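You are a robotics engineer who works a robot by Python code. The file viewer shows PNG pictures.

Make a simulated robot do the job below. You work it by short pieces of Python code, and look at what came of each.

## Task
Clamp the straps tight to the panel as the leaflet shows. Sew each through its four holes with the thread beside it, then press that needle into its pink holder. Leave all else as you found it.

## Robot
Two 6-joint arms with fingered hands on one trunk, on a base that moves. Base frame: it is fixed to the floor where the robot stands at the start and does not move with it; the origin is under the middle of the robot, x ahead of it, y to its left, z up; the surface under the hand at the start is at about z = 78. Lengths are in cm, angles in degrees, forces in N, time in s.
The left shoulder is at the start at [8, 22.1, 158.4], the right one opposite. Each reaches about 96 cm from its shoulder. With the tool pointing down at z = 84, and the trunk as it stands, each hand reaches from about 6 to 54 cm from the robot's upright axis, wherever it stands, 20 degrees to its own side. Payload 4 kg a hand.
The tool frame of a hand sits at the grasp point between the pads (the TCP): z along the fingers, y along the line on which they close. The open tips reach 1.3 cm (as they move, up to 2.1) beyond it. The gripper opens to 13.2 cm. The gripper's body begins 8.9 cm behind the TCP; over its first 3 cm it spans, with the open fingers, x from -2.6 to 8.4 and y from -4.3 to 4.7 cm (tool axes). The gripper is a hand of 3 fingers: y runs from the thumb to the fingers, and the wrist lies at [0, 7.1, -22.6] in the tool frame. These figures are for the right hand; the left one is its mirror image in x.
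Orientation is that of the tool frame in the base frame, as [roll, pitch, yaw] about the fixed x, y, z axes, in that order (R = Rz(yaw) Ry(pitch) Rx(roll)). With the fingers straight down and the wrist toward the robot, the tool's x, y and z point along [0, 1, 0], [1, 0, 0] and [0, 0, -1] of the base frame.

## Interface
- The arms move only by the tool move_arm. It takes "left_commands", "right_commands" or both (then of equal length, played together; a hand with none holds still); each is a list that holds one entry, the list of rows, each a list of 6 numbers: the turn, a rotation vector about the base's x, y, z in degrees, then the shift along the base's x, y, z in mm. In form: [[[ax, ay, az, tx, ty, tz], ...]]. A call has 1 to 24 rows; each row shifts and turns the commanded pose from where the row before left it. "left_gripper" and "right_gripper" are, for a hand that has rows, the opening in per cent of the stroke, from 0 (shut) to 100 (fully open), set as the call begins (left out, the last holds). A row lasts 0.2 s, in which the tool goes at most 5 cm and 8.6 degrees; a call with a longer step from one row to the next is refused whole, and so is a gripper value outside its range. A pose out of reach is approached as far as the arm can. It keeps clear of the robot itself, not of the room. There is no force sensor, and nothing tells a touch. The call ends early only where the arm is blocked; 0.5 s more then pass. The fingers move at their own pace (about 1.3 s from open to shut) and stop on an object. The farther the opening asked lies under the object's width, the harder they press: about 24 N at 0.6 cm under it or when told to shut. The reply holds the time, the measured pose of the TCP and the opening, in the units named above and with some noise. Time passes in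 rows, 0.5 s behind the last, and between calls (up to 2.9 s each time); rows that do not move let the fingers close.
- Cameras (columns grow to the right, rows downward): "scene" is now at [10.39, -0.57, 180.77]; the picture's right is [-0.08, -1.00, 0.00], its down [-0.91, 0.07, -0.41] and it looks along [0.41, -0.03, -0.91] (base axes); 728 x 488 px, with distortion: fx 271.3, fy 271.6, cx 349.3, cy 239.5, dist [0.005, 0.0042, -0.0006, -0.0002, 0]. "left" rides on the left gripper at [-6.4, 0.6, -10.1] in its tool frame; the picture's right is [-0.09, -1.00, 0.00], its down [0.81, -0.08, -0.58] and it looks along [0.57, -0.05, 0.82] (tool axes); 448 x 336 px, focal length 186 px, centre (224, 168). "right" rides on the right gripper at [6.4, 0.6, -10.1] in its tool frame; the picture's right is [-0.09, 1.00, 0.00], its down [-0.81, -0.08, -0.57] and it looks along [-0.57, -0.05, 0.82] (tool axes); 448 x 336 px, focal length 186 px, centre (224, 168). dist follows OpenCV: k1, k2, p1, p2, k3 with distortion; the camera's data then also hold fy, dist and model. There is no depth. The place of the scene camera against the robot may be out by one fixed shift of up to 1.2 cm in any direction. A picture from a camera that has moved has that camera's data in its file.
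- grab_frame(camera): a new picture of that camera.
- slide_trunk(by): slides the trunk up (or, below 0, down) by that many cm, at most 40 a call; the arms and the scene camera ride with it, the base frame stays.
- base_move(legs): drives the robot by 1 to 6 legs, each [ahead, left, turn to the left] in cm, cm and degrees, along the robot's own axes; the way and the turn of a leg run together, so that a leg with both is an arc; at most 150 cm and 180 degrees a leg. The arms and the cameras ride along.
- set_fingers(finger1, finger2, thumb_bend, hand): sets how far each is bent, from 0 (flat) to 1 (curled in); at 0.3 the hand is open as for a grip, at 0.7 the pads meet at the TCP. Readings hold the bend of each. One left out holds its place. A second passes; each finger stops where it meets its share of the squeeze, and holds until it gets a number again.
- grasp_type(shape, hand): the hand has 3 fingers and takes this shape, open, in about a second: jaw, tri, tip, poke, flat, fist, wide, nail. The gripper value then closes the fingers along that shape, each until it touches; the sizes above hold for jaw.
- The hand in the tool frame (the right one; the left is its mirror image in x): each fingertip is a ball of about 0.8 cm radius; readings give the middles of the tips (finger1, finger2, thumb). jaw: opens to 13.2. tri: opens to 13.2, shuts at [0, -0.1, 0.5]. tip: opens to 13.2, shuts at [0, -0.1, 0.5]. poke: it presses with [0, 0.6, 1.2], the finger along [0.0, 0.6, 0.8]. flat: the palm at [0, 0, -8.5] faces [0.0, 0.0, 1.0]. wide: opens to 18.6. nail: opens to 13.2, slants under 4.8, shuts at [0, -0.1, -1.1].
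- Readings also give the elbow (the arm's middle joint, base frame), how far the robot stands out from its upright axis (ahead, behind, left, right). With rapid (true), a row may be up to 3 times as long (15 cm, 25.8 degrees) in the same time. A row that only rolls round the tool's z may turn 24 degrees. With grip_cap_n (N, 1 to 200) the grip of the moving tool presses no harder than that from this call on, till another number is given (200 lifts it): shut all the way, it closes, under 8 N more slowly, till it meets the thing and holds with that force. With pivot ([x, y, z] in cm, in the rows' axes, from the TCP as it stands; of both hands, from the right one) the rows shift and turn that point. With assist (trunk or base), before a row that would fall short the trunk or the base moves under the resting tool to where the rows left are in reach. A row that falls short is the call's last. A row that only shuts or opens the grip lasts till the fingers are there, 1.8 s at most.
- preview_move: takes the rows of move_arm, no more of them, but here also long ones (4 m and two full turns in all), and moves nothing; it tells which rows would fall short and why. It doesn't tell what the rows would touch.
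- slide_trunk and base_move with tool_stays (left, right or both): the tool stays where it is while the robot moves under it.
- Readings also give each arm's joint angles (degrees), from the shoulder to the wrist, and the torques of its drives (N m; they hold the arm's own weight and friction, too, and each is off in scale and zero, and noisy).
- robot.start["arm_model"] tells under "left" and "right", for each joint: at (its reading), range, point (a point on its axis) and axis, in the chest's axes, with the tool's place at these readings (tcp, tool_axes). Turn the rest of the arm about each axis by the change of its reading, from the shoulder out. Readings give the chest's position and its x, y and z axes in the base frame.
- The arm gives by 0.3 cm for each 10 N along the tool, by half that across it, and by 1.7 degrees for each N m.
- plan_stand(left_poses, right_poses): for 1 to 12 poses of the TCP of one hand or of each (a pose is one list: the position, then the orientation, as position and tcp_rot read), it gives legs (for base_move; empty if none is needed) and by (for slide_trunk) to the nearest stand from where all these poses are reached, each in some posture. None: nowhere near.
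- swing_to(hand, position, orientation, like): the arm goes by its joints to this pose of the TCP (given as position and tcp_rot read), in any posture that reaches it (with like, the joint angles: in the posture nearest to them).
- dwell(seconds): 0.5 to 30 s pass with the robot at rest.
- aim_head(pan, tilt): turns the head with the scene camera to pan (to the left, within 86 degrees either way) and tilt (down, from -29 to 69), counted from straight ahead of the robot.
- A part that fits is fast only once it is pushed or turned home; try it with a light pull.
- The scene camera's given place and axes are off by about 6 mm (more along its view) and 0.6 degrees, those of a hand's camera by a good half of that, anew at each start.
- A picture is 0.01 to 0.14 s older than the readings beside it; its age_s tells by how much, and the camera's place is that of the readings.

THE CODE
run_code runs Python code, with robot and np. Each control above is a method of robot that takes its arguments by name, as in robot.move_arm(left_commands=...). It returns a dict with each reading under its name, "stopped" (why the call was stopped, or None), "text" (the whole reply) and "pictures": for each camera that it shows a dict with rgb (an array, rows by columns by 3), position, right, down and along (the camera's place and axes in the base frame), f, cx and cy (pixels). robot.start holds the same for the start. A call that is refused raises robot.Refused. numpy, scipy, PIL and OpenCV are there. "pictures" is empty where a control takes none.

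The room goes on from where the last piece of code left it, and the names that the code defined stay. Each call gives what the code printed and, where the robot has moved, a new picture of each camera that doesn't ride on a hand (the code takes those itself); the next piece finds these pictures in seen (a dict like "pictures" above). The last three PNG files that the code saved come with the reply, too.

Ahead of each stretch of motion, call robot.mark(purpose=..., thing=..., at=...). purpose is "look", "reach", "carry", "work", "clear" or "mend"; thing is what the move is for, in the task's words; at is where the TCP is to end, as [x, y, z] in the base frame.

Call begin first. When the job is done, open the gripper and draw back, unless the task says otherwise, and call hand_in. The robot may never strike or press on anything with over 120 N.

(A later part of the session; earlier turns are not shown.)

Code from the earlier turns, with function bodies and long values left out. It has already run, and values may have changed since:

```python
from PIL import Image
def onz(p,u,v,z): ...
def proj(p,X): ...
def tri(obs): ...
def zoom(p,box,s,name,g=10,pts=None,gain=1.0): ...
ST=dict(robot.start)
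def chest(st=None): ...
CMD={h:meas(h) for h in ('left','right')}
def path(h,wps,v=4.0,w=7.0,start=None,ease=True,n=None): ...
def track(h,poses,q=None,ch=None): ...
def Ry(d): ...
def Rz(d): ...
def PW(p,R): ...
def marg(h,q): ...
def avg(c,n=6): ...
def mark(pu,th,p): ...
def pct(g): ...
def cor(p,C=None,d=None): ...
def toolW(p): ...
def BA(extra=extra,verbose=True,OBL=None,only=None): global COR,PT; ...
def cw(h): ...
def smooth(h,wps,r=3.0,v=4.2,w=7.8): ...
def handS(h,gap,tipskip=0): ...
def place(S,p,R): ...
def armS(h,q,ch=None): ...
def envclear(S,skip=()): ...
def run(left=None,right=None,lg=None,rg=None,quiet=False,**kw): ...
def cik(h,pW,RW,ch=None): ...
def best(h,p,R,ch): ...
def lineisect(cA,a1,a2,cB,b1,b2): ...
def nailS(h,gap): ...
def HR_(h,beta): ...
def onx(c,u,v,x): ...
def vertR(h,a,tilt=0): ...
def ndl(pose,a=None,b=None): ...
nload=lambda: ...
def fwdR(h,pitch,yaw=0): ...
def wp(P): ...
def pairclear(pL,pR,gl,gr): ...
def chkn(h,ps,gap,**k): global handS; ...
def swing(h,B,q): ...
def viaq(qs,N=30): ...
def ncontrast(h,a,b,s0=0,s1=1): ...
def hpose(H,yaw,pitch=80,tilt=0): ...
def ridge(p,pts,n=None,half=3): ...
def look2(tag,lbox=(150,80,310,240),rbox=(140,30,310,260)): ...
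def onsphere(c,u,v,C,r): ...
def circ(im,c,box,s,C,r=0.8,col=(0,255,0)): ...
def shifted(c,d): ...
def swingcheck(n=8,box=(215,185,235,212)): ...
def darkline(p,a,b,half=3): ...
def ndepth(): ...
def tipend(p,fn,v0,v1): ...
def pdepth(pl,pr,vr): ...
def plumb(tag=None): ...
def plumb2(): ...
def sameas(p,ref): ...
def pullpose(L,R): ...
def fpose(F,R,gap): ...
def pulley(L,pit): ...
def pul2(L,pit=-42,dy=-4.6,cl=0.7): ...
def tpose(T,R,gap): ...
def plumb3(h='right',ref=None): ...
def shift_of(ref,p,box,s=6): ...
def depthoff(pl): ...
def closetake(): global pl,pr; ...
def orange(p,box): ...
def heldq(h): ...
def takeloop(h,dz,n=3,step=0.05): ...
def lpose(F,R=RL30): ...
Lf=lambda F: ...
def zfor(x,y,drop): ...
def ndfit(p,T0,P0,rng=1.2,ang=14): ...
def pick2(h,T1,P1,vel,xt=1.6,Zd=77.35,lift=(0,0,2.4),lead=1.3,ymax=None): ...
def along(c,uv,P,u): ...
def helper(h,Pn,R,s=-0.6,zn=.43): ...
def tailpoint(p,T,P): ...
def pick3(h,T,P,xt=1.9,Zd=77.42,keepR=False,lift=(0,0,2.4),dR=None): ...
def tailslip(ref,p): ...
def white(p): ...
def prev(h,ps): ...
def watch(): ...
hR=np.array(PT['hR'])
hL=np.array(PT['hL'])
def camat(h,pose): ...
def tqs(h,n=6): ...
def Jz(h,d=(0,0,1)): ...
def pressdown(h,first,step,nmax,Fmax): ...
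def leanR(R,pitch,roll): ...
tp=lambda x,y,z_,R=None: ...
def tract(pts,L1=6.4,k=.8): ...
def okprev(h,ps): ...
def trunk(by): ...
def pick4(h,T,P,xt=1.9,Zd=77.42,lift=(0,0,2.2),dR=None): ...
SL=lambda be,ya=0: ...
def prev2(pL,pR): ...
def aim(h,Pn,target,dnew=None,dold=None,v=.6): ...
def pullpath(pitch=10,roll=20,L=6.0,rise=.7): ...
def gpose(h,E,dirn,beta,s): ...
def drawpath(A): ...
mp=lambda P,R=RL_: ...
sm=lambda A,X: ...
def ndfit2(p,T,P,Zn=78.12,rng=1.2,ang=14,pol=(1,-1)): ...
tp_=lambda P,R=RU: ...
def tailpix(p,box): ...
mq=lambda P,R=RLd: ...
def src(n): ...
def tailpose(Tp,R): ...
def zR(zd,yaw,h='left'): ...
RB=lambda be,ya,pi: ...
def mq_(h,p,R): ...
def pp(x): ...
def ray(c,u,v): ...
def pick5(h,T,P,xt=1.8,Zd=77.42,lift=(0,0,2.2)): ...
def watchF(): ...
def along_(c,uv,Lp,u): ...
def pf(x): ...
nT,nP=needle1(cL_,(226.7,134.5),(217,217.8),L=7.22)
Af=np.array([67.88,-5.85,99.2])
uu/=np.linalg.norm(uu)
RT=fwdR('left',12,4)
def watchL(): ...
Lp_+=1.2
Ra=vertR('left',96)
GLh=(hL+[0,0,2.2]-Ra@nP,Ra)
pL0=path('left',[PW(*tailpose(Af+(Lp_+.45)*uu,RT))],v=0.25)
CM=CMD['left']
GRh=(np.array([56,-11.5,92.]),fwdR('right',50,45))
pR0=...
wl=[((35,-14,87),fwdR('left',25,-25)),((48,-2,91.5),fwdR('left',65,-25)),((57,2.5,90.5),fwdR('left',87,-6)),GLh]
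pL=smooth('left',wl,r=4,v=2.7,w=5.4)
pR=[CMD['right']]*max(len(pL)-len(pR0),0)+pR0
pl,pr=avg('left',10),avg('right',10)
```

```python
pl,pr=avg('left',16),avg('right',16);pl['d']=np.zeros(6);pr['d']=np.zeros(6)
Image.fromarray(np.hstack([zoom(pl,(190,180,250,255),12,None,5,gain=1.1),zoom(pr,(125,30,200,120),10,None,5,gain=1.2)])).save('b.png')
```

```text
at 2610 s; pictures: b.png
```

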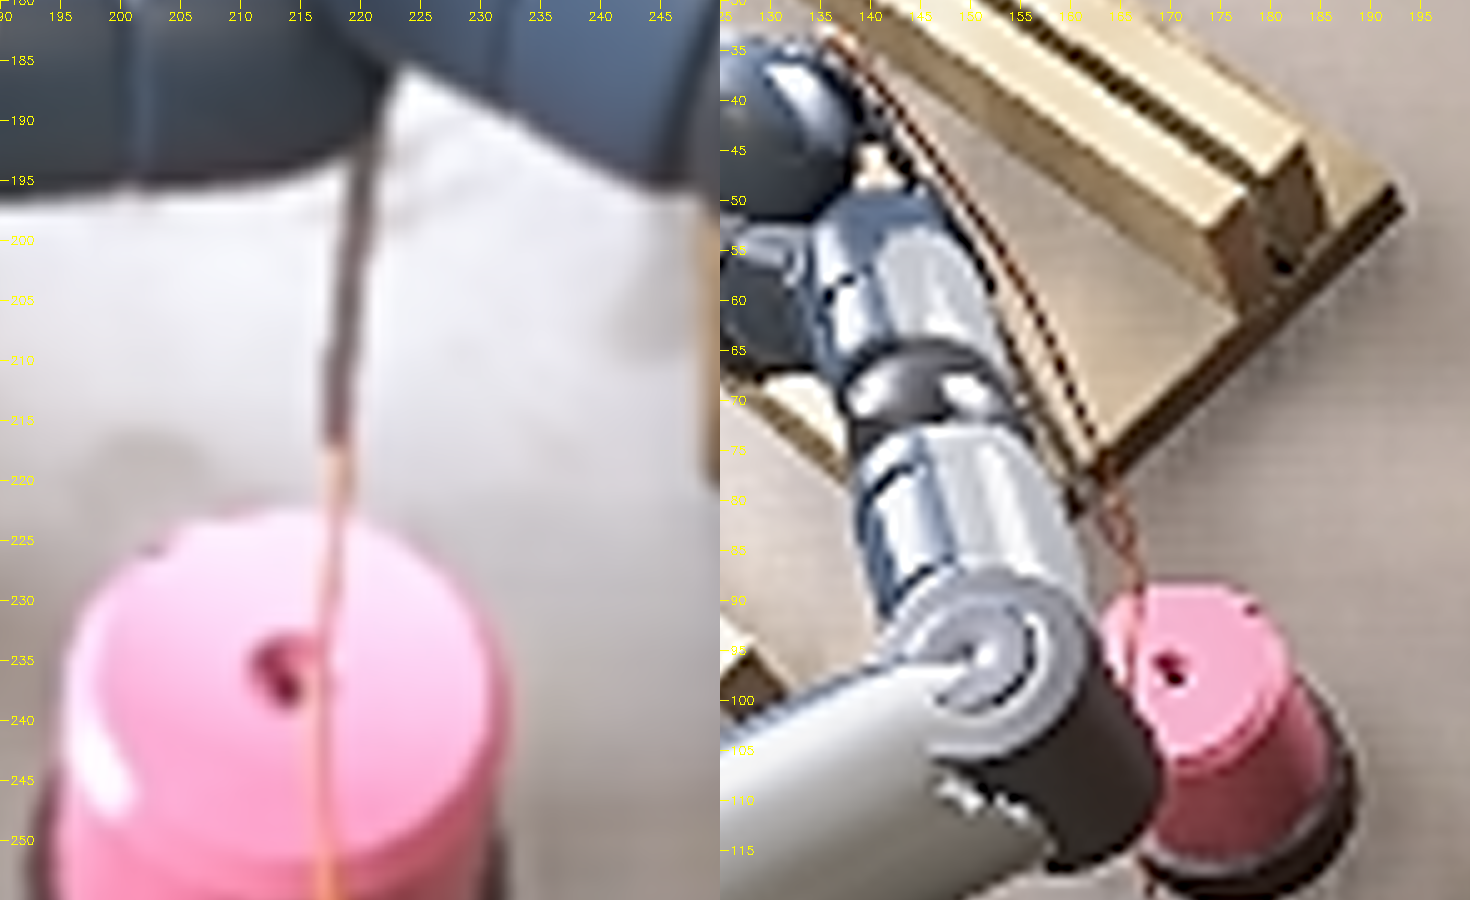

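```python
cl,cr=cor(pl),cor(pr)
H,e=tri([(cl,214,235.6),(cr,170,96.5)]);print('hole',H,e)
Pn,e=tri([(cl,217.8,217.3),(cr,165,86.3)]);print('point',Pn,e);t,R=toolW(pl);print(R.T@(Pn-t),t+R@nP)
Lp,u=lineisect(cl,(220.3,192),(217.9,216),cr,(153.5,61),(160.5,77));print(Lp+u*(83.5-Lp[2])/u[2],u,R.T@u)
print('thread',tri([(cl,217.3,232),(cr,166.8,90)]),tri([(cl,216.7,243),(cr,165.8,99)]))
```

```text
hole [59.74  2.79 81.33] [[-0.2, -0.7], [-0.0, 0.4]]
point [59.81  2.64 83.58] [[-0.1, -0.2], [0.0, 0.1]]
[ 5.18 -0.31 -0.4 ] [59.78  2.69 83.53]
[59.75  2.64 83.5 ] [0.09 0.02 1.  ] [-1.   0.   0.1]
thread (array([59.58,  2.65, 82.55]), [[-1.0, -4.3], [-0.1, 2.7]]) (array([58.87,  2.5 , 81.82]), [[-0.5, -2.0], [-0.1, 1.2]])
at 2610 s; pictures: none, as the robot has not moved
```

```python
p0,R0=cw('left');d0=H-Pn
mark('work','left needle into its pink holder',p0+d0+[0,0,-2.3])
run(left=[PW(p0+x,R0) for x in ([0,.35,-.25],[-.03,.5,-.8],[-.05,.5,-1.35],[-.05,.3,-1.75],[d0[0],d0[1],-1.95],[d0[0],d0[1],-2.0])])
pl,pr=avg('left',10),avg('right',10)
Image.fromarray(np.hstack([zoom(pl,(190,180,250,240),13,None,5,gain=1.1),zoom(pr,(140,60,200,120),13,None,5,gain=1.2)])).save('b.png')
```

```text
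t 2611.9
left W [60.14  3.24 86.9 ] err [-0.03 -0.17  0.22] rot err [-0.35 -0.21 -0.22] gap 0.0 q [ -4.8 -14.4  80.8 125.2 -38.  -41.6]
at 2612 s; pictures: scene, b.png
```

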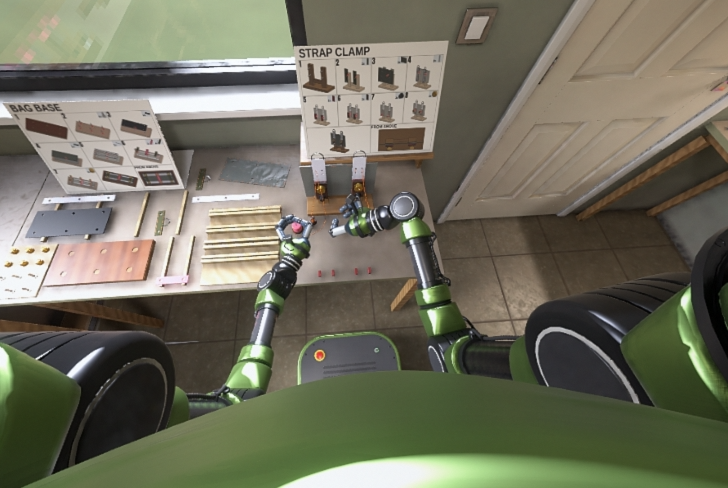

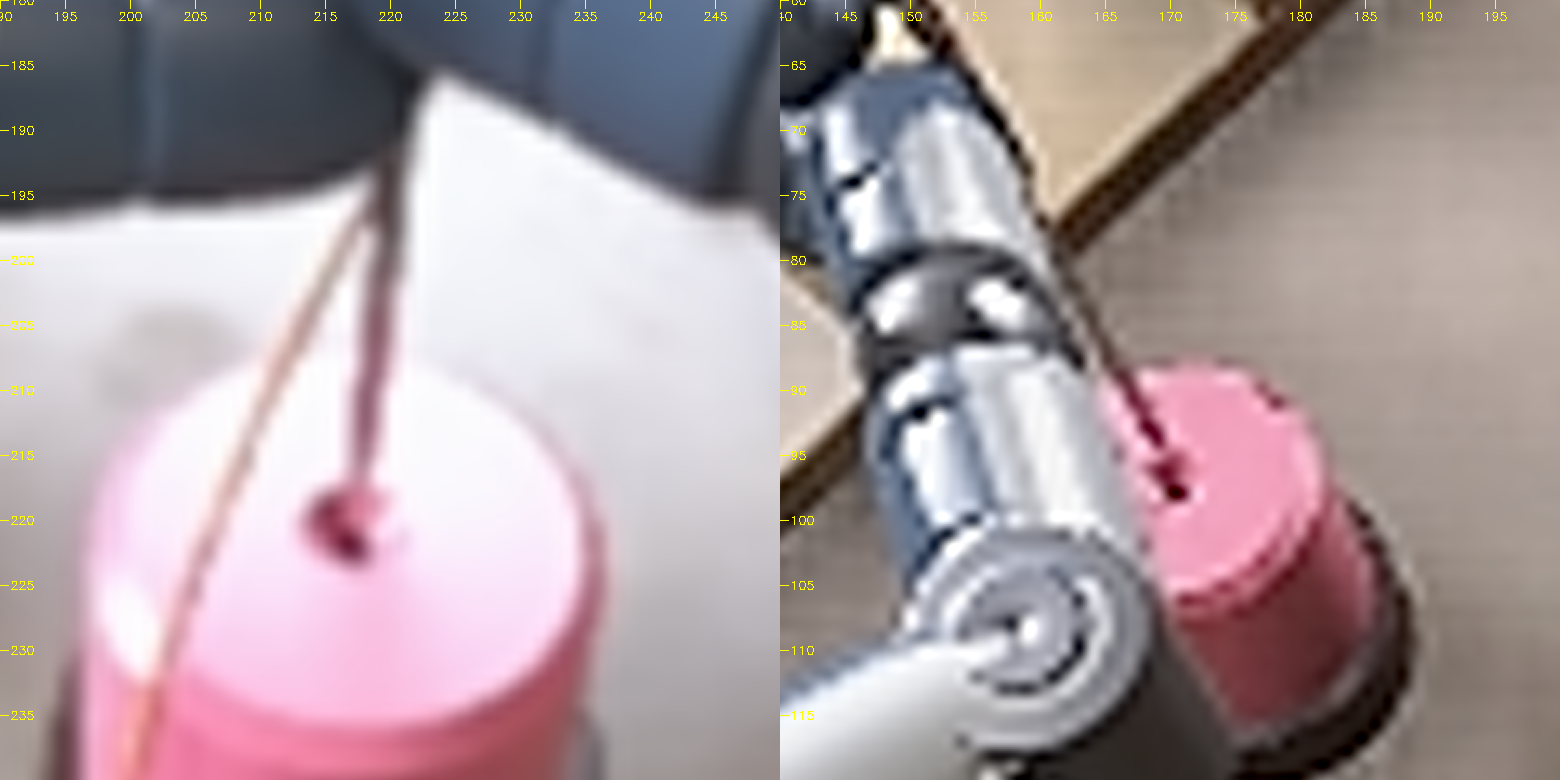

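```python
p0,R0=cw('left');G=(np.array([p0[0],p0[1]+.02,84.15]),R0)
ps=path('left',[PW(*G)],v=.45);assert chkn('left',ps,0,skip=('holdL',),lim=.2) and okprev('left',ps)
pb=pl;run(left=ps)
pl,pr=avg('left',10),avg('right',10);print(ST['left_fingertips'])
Image.fromarray(np.hstack([zoom(pb,(205,120,245,230),7,None,10,gain=1.1),zoom(pl,(185,120,260,230),7,None,10,gain=1.1),zoom(pr,(125,35,215,145),7,None,10,gain=1.2)])).save('b.png')
```

```text
left 7 rows env (np.float64(0.61), 'table', array([60.2,  3.4, 84.2])) other 9.0 load (9, '') margin 35 err 0.01
prev ok
t 2613.6
left W [60.19  3.13 84.25] err [ 0.02 -0.29  0.1 ] rot err [-0.15 -0.12 -0.16] gap 0.0 q [ -4.8 -12.2  74.  129.7 -40.7 -47.4]
[[-1.19, 0.42, -1.04], [1.25, 0.46, -1.1], [0.03, -0.59, -1.31]]
at 2614 s; pictures: scene, b.png
```

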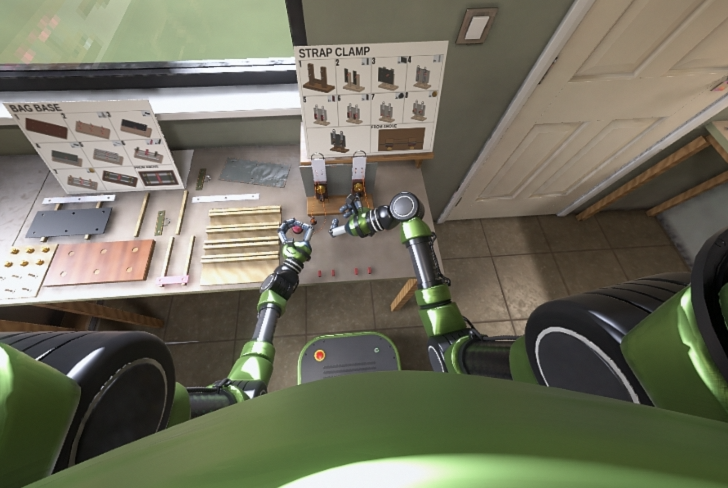

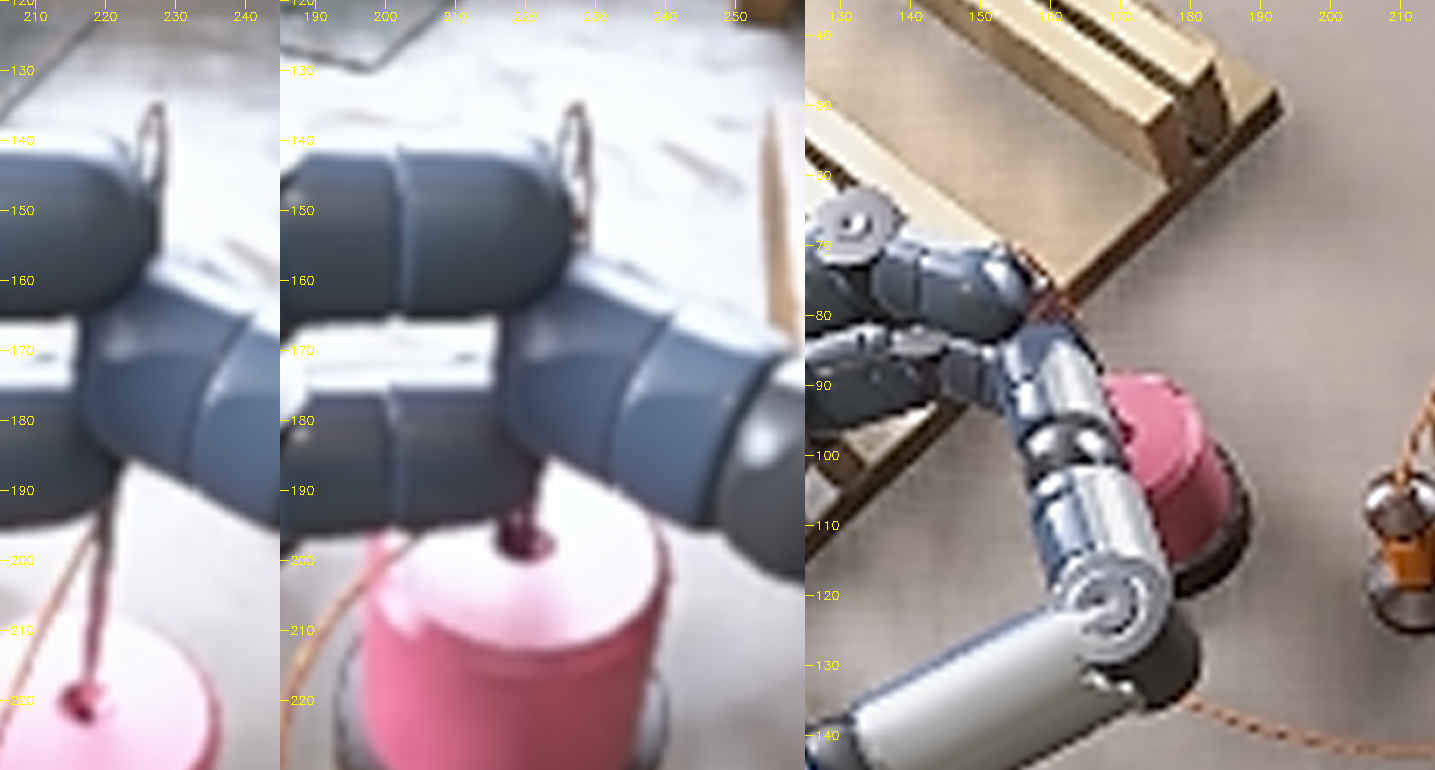

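```python
pl,pr=avg('left',10),avg('right',10)
t,R=toolW(pl);Tl=t+R@nT;print(t,Tl,t+R@nP,cw('left'))
print(proj(pl,np.array([Tl])),proj(pr,np.array([Tl])))
Image.fromarray(np.hstack([zoom(pl,(0,0,448,336),2,None,20),zoom(pr,(0,0,448,336),2,None,20)])).save('a.png')
cl,cr=cor(pl),cor(pr)
ql,qr=proj(cl,np.array([Tl]))[0],proj(cr,np.array([Tl]))[0];print(ql,qr)
Image.fromarray(np.hstack([zoom(pl,(ql[0]-55,ql[1]-30,ql[0]+55,ql[1]+80),7,None,10,gain=1.3),zoom(pr,(qr[0]-55,qr[1]-30,qr[0]+55,qr[1]+80),7,None,10,gain=1.3)])).save('b.png')
print(ST['left_fingertips'],ST['left_opening'] if 'left_opening' in ST else '')
```

```text
[60.19  3.13 84.25] [59.79  2.82 86.24] [59.8   2.83 79.02] (array([60.18,  3.43, 84.15]), array([[-0.  , -0.1 ,  0.99],
       [ 0.  ,  0.99,  0.1 ],
       [-1.  , -0.  , -0.  ]]))
[[-104.44  115.82]] [[59.91 26.51]]
[226.7 134.5] [155.14  70.49]
[[-1.19, 0.42, -1.04], [1.25, 0.46, -1.1], [0.03, -0.59, -1.31]]
at 2614 s; pictures: a.png, b.png
```

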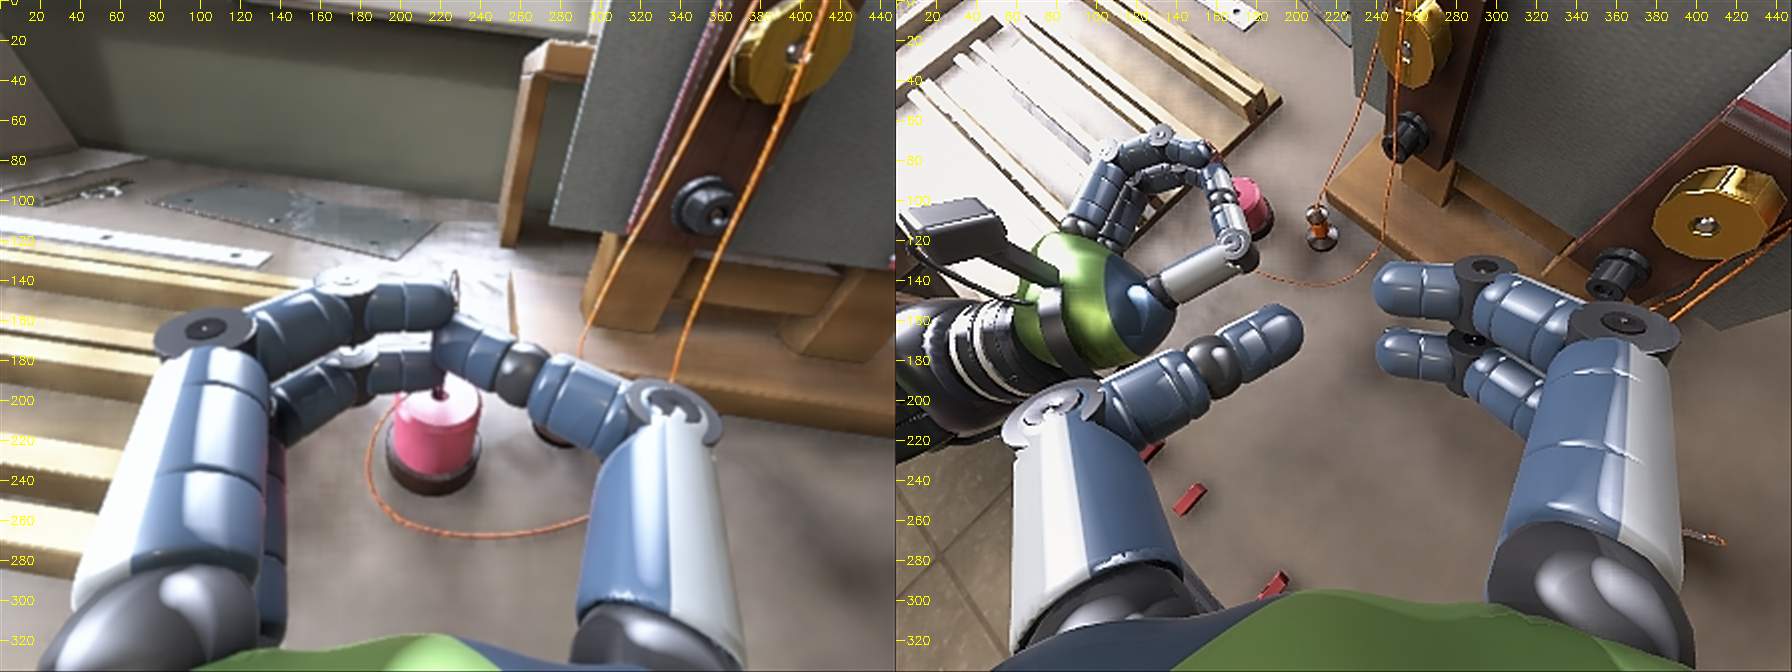

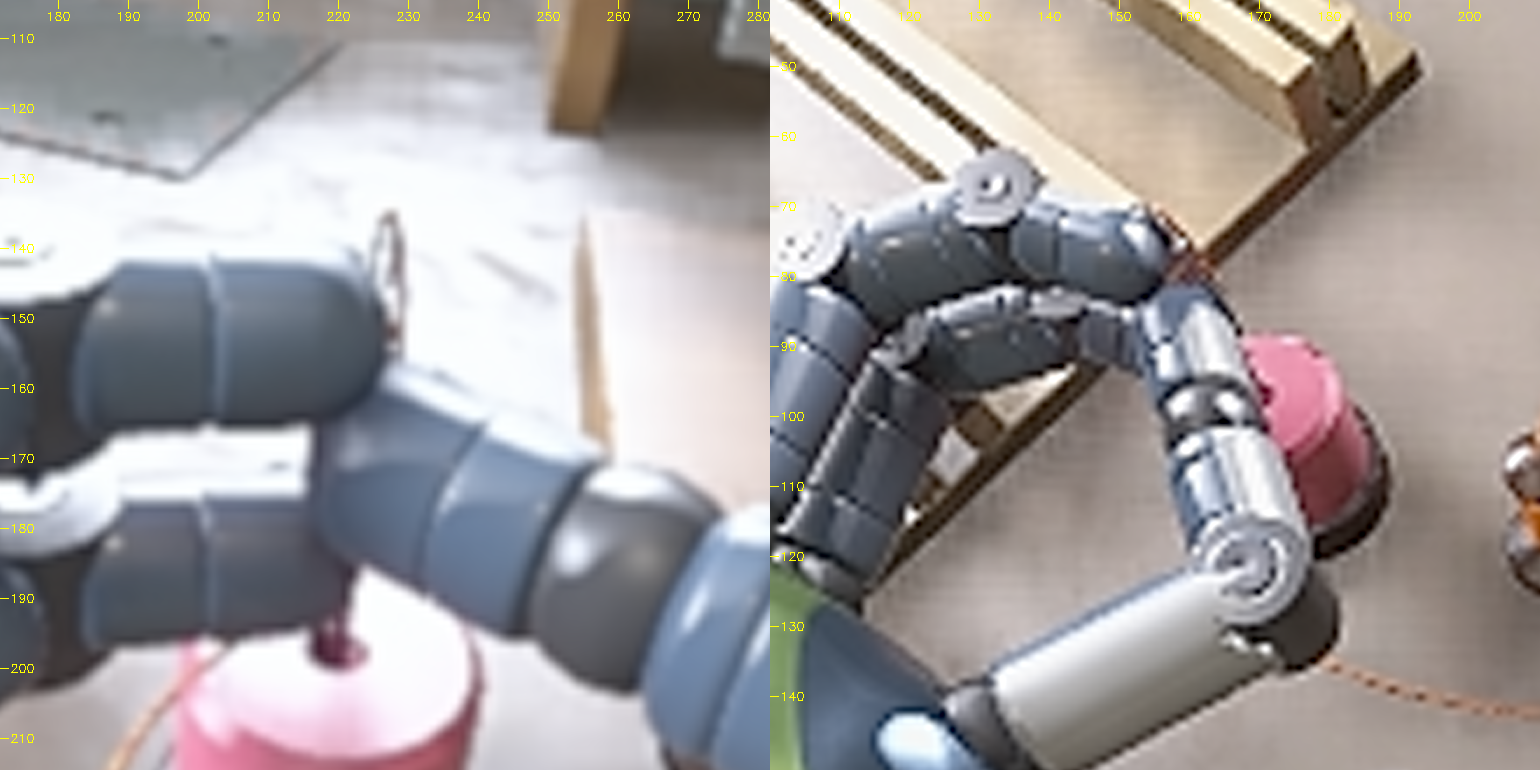

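```python
p0,R0=cw('left')
off=np.array([2.75,2.15,-1.25])
G=(Tl-R0@off+(p0-t),R0);print(G[0])
mark('work','press left needle home with a finger',G[0])
ps=[CMD['left']]*2+smooth('left',[((p0[0],p0[1],G[0][2]),R0),G],r=.4,v=1.6)
print(pairclear(ps,[CMD['right']],1.6,2.2) if True else '')
run(left=ps,lg=pct(1.6));print(ST['left_fingertips'])
pl,pr=avg('left',10),avg('right',10)
cl,cr=cor(pl),cor(pr)
ql,qr=proj(cl,np.array([Tl]))[0],proj(cr,np.array([Tl]))[0];print(ql,qr)
Image.fromarray(np.hstack([zoom(pl,(ql[0]-55,ql[1]-50,ql[0]+55,ql[1]+60),7,None,10,gain=1.3),zoom(pr,(qr[0]-55,qr[1]-40,qr[0]+55,qr[1]+70),7,None,10,gain=1.3)])).save('b.png')
```

```text
[61.24  1.11 88.89]
[9.6, 9.6, 9.1, 8.3, 7.6, 6.9, 5.7, 5.2]
t 2616.5
left W [61.28  0.94 88.95] err [ 0.04 -0.17  0.06] rot err [-0.19 -0.33  0.05] gap 1.6 q [ -9.8 -14.2  84.7 126.1 -31.7 -40.4]
[[-1.2, 1.66, -1.14], [1.22, 1.61, -1.13], [-0.1, -1.68, -1.19]]
[185.33 201.  ] [154.96  70.54]
Traceback (most recent call last):
  File "code943", line 11, in <module>
    Image.fromarray(np.hstack([zoom(pl,(ql[0]-55,ql[1]-50,ql[0]+55,ql[1]+60),7,None,10,gain=1.3),zoom(pr,(qr[0]-55,qr[1]-40,qr[0]+55,qr[1]+70),7,None,10,gain=1.3)])).save('b.png')
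                    ~~~~~~~~~^^^^^^^^^^^^^^^^^^^^^^^^^^^^^^^^^^^^^^^^^^^^^^^^^^^^^^^^^^^^^^^^^^^^^^^^^^^^^^^^^^^^^^^^^^^^^^^^^^^^^^^^^^^^^^^^^^^^^^^^^^^^^^^^^^^^^^^
ValueError: all the input array dimensions except for the concatenation axis must match exactly, but along dimension 0, the array at index 0 has size 769 and the array at index 1 has size 770
at 2616 s; pictures: scene
```

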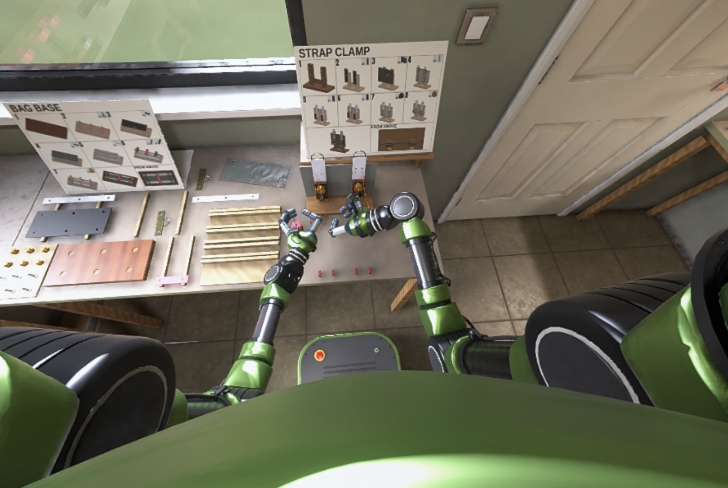

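```python
def z2(pl,ql,pr,qr,name='b.png',w=55,s=7):
    a,b=int(ql[0]),int(ql[1]);c,d=int(qr[0]),int(qr[1])
    Image.fromarray(np.hstack([zoom(pl,(a-w,b-w,a+w,b+w),s,None,10,gain=1.3),zoom(pr,(c-w,d-w,c+w,d+w),s,None,10,gain=1.3)])).save(name)
z2(pl,ql+[0,10],pr,qr)
```

```text
at 2616 s; pictures: b.png
```

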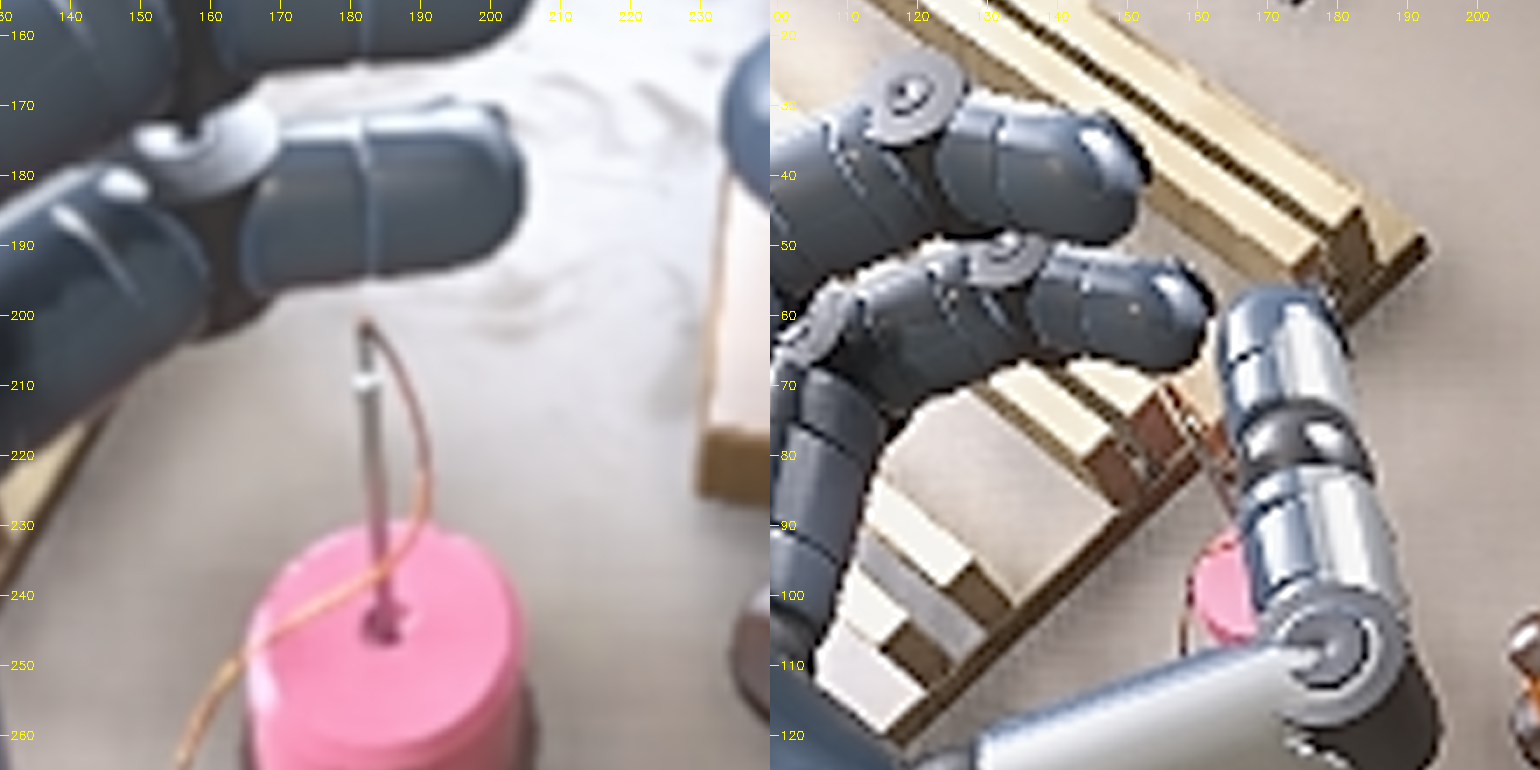

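```python
T2,e=tri([(cl,182.2,201),(cr,155.4,70.3)]);t,R=toolW(pl);print(T2,e,R.T@(T2-t))
print(onz(cl,182.2,201,86.24),R.T@(onz(cl,182.2,201,86.24)-t), onx(cl,182.2,201,59.75),onx(cl,184.5,244.5,59.75))
print(Jz('left'))
```

```text
[59.95  3.08 86.  ] [[0.1, 0.3], [-0.0, -0.2]] [ 2.94  2.28 -1.12]
[59.75  3.02 86.24] [ 2.69  2.25 -1.32] [59.75  3.03 86.24] [59.75  2.98 81.26]
[ 0.    0.49  0.55  0.01 -0.14 -0.09]
at 2616 s; pictures: none, as the robot has not moved
```

```python
pl0,pr0=pl,pr
mark('work','press left needle into its pink holder',cw('left')[0]-[0,0,1.2])
pressdown('left',.55,.2,4,13)
pl,pr=avg('left',10),avg('right',10)
z2(pl,ql+[0,10],pr,qr)
```

```text
1 F -0.4 [-0.39 -0.09  0.49  0.1   0.03  0.01] Z cmd 88.14 meas 88.30
2 F -0.2 [-0.85 -0.23  0.43  0.06  0.18  0.03] Z cmd 87.94 meas 88.03
3 F 2.6 [-0.07 -1.51 -1.16 -0.18  0.55  0.39] Z cmd 87.74 meas 87.98
4 F 4.9 [-0.68 -2.51 -2.54  0.09  0.85  0.55] Z cmd 87.54 meas 87.90
at 2620 s; pictures: scene, b.png
```

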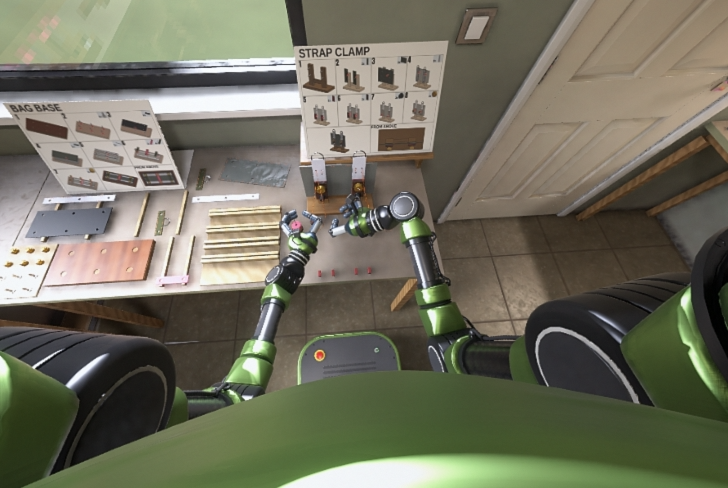

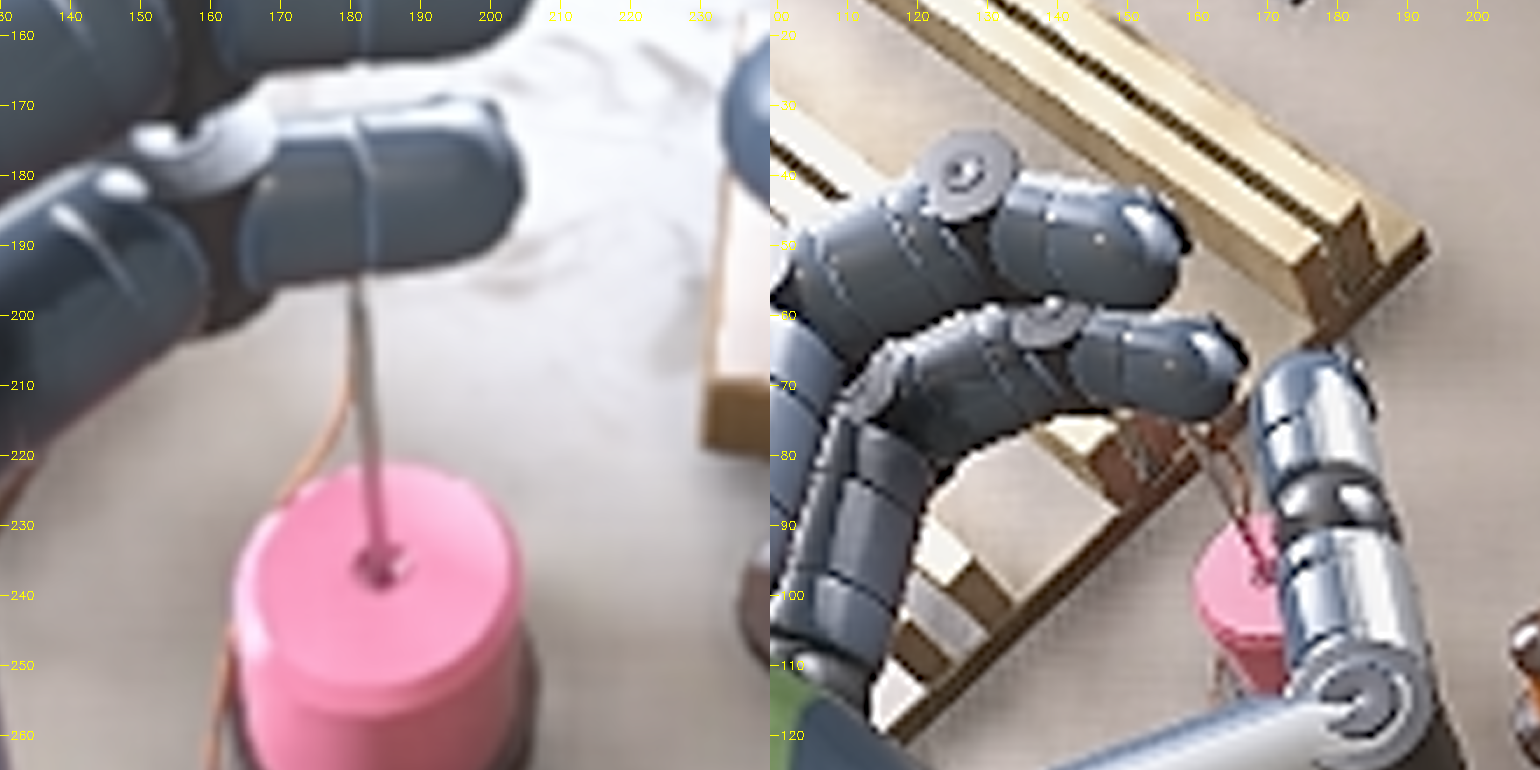

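```python
p0,R0=cw('left');t0=tqs('left');J=Jz('left')
for i in range(1,6):
    run(left=[PW(p0-[0,0,.2*i],R0)],quiet=True);d=tqs('left')-t0;F=5-(J@d)/(J@J);Fw=5.5+ (d[4]/.14+d[5]/.09)/2
    print(i,'F %.1f Fw %.1f'%(F,Fw),d.round(2),'Z cmd %.2f meas %.2f'%(cw('left')[0][2],toolW(avg('left',4))[0][2]))
    if max(F,Fw)>14: break
pl,pr=avg('left',10),avg('right',10)
z2(pl,ql+[0,10],pr,qr)
```

```text
1 F 8.3 Fw 9.7 [ 1.61 -1.16 -2.18  0.02  0.52  0.42] Z cmd 87.34 meas 87.87
2 F 11.2 Fw 16.3 [ 1.06 -2.15 -4.03 -0.01  1.34  1.09] Z cmd 87.14 meas 87.71
at 2622 s; pictures: scene, b.png
```

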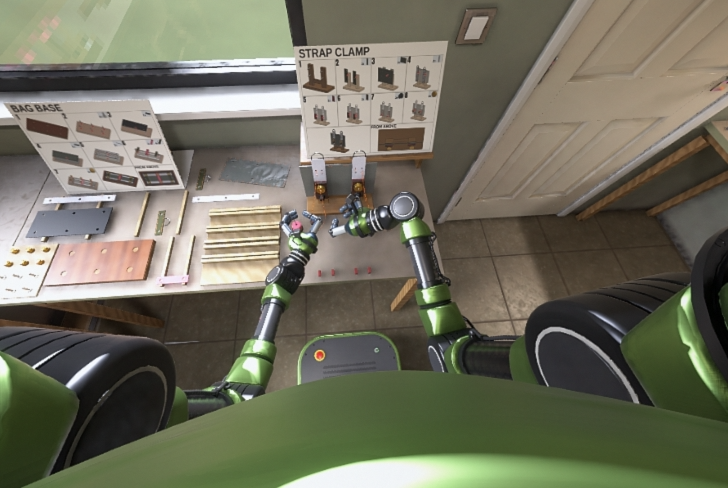

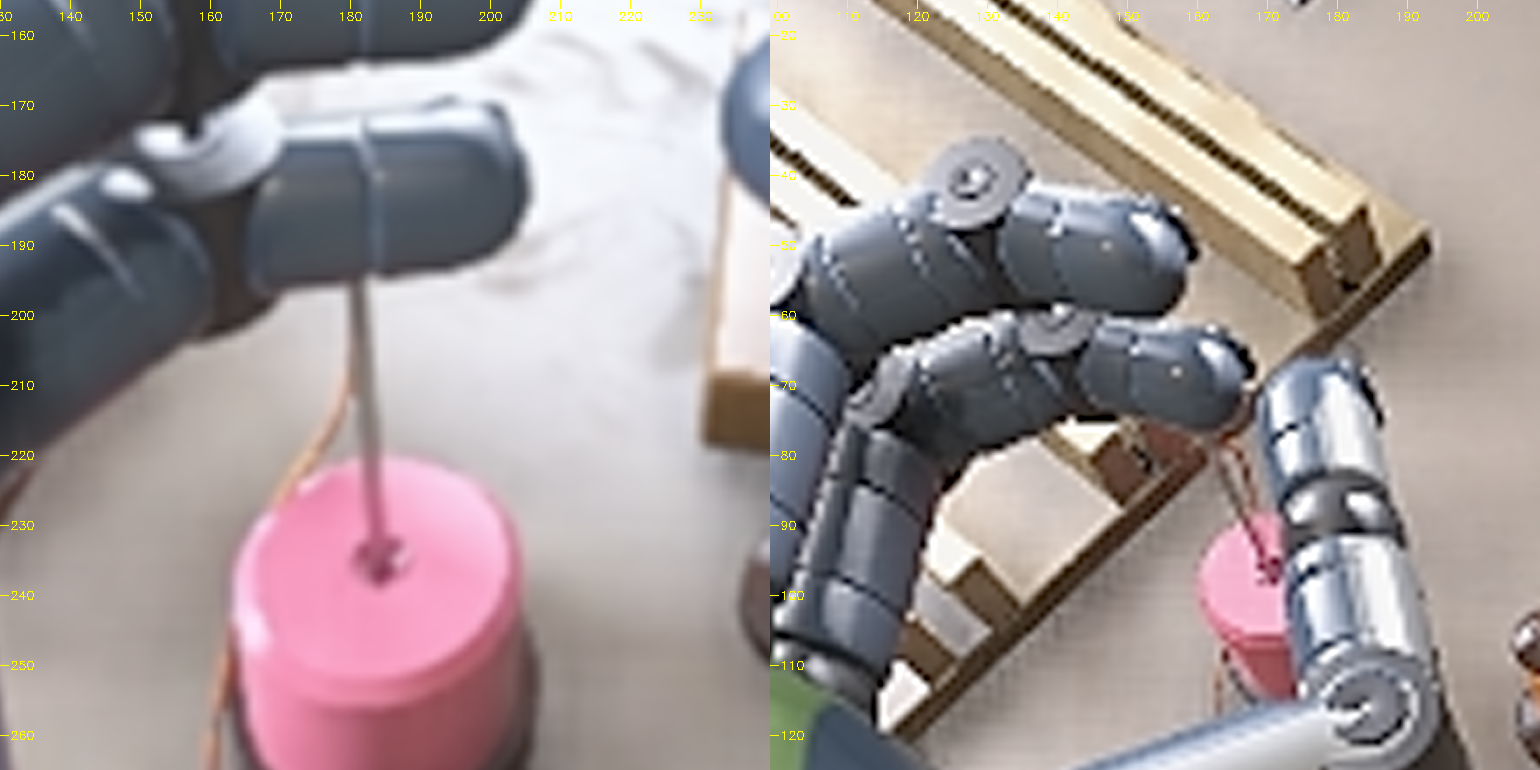

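```python
p0,R0=cw('left');GL=(np.array([50.,5.,95.]),Rz(-14)@Ry(8)@R0)
psl=smooth('left',[(p0+[0,0,3.8],R0),GL],r=1.2,v=3)
print(len(psl),chkn('left',psl,1.6,skip=('holdL',)))
print(okprev('left',psl))
```

```text
left 7 rows env (np.float64(3.8), 'table', array([61.2,  1.1, 87.8])) other 9.0 load (9, '') margin 35 err 0.01
7 True
left hand would fall short: row 7 (row 7: the arm would meet the robot's body; short by 1.3 cm and 2.0 degrees; the last pose is in reach with the trunk moved b
False
at 2622 s; pictures: scene
```

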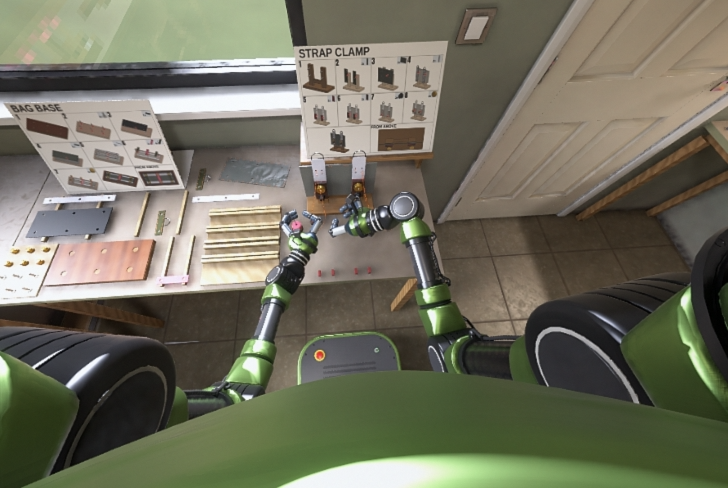

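```python
p0,R0=cw('left');GL=(np.array([57.,4.,92.5]),Rz(-12)@Ry(6)@R0)
psl=smooth('left',[(p0+[0,0,3.6],R0),GL],r=1.2,v=2.5)
assert chkn('left',psl,1.6,skip=('holdL',)) and okprev('left',psl)
print(pairclear(psl,[CMD['right']],1.6,2.2))
mark('clear','left needle in its holder',GL[0])
run(left=psl)
pl,pr=avg('left',10),avg('right',10)
Image.fromarray(np.hstack([zoom(pl,(0,0,448,336),2,None,20),zoom(pr,(0,0,448,336),2,None,20)])).save('a.png')
cl,cr=cor(pl),cor(pr)
ql,qr=proj(cl,np.array([Tl]))[0],proj(cr,np.array([Tl]))[0];print(ql,qr)
z2(pl,ql+[0,10],pr,qr+[10,15])
```

```text
left 5 rows env (np.float64(3.68), 'table', array([61.2,  1.1, 87.7])) other 9.0 load (9, '') margin 38 err 0.00
prev ok
[5.4, 4.8, 5.8, 7.0, 7.7]
t 2623.5
left W [57.1   3.67 92.65] err [ 0.1  -0.33  0.15] rot err [-0.41  0.13  0.22] gap 1.61 q [  7.8 -21.4 101.   91.6 -54.3  -5.8]
[220.93 192.87] [156.96  71.96]
at 2624 s; pictures: scene, a.png, b.png
```

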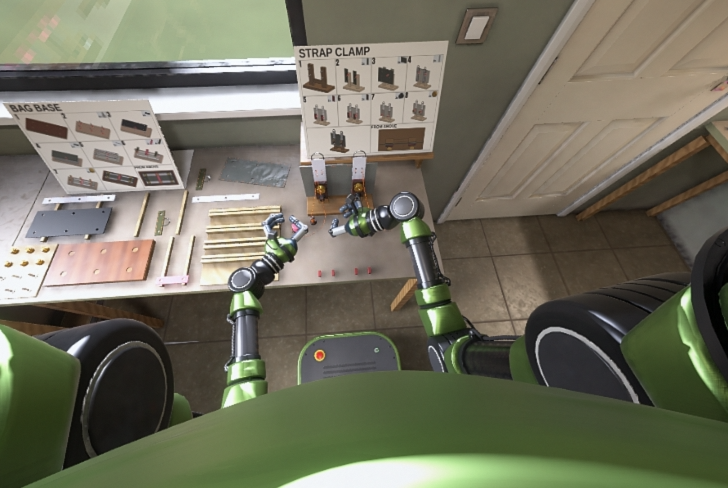

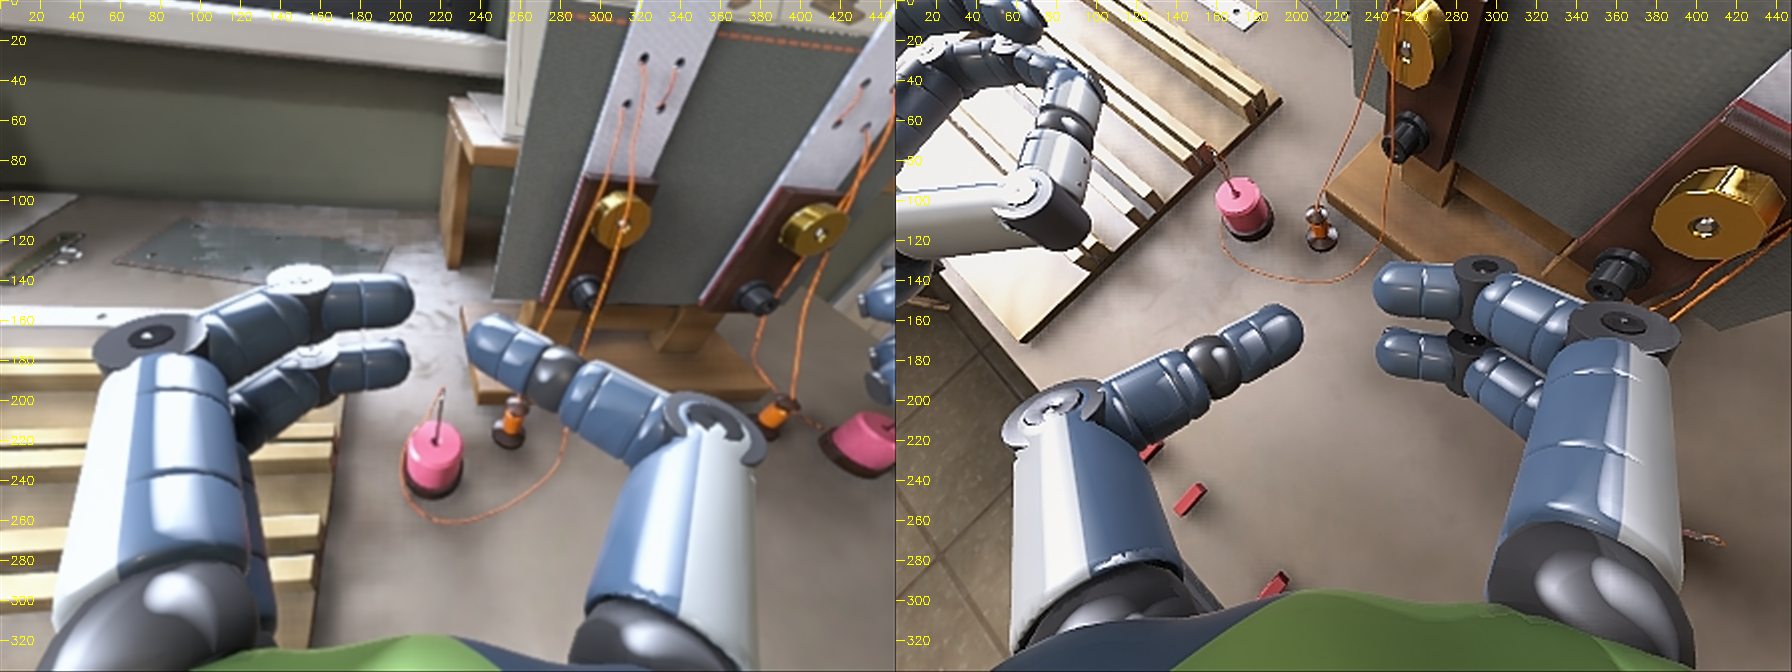

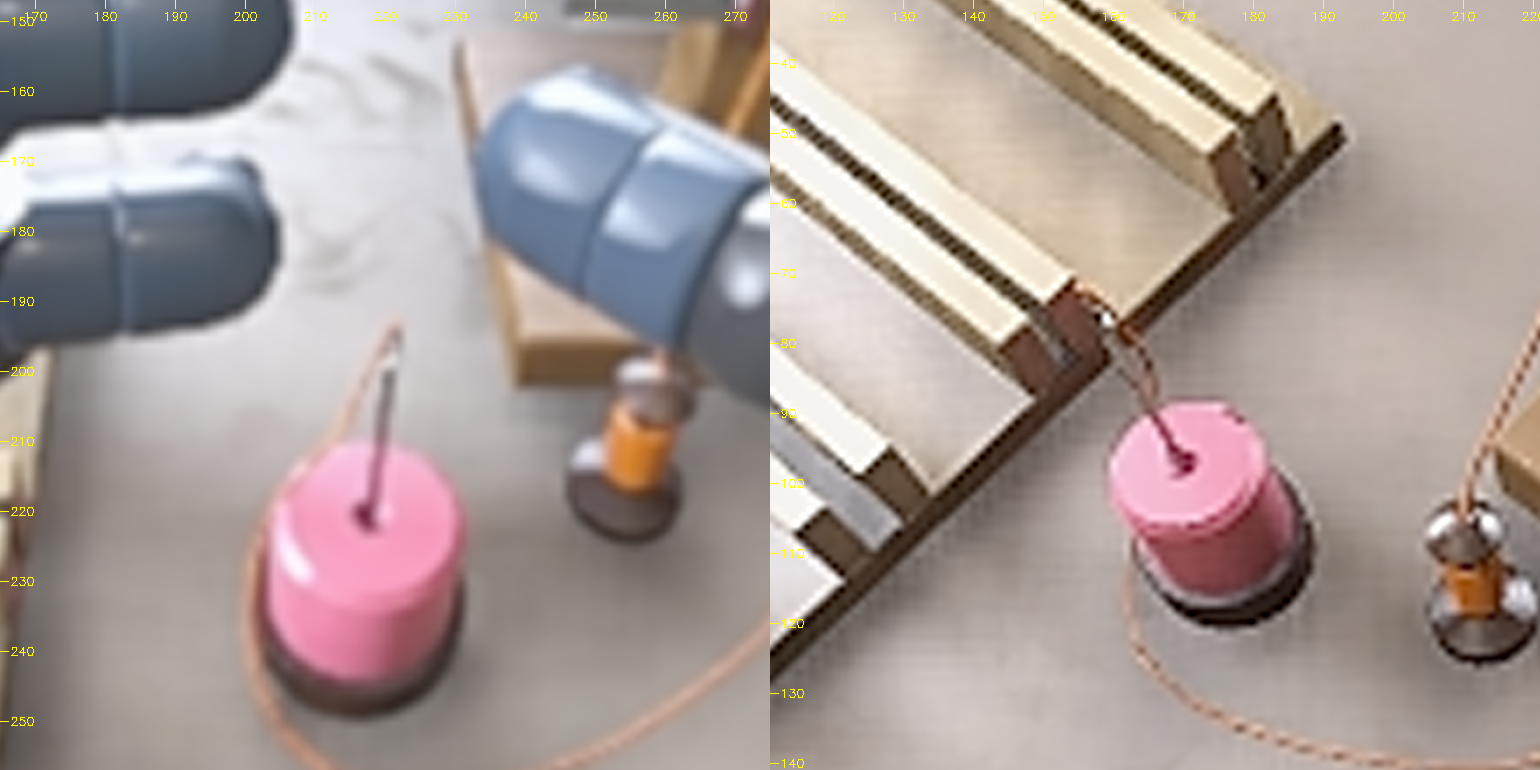

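```python
T3,e=tri([(cl,221.6,194),(cr,156,72.6)]);H3,e2=tri([(cl,217.6,220.8),(cr,170,97)]);print(T3,e,H3,e2,T3-H3, 'depth',7.22-np.linalg.norm(T3-H3))
GL=(np.array([50.,9.,99.]),Rz(-22)@Ry(16)@vertR('left',96))
GR=(np.array([49.,-20.,99.]),fwdR('right',62,22))
psl=smooth('left',[GL],v=2.2);psr=smooth('right',[GR],v=2.2)
n=max(len(psl),len(psr));psl=psl+[psl[-1]]*(n-len(psl));psr=psr+[psr[-1]]*(n-len(psr))
for g in (2.2,7,13.2):
    print(chkn('left',psl,g),chkn('right',psr,g),pairclear(psl,psr,g,g))
print(okprev('left',psl),okprev('right',psr),n)
```

```text
[59.62  2.78 86.29] [[-0.1, -0.2], [-0.0, 0.2]] [59.64  2.85 81.6 ] [[-0.1, -0.2], [-0.0, 0.1]] [-0.02 -0.07  4.69] depth 2.5248264508885496
left 7 rows env (9, '') other 9.0 load (9, '') margin 24 err 0.00
right 7 rows env (np.float64(6.28), 'nutR', array([ 55.7, -11.9,  92.3])) other 9.0 load (9, '') margin 17 err 0.00
True True [8.8, 11.2, 13.5, 15.8, 18.0, 19.7, 20.3]
left 7 rows env (9, '') other 9.0 load (9, '') margin 24 err 0.00
right 7 rows env (np.float64(4.32), 'nutR', array([ 55.7, -11.9,  92.3])) other 9.0 load (9, '') margin 17 err 0.00
True True [5.9, 8.3, 10.7, 13.1, 15.5, 17.3, 17.8]
left 7 rows env (9, '') other 9.0 load (9, '') margin 24 err 0.00
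right 7 rows env (np.float64(2.16), 'nutR', array([ 55.7, -11.9,  92.3])) other 9.0 load (9, '') margin 17 err 0.00
True True [2.3, 4.3, 6.3, 8.5, 10.7, 12.5, 13.1]
left hand would fall short: row 3, 4, 5, 6 (row 3: the arm would meet the robot's body; short by 1.8 cm and 2.0 degrees; the last pose is in reach with the trun
prev ok
False True 7
at 2627 s; pictures: scene
```

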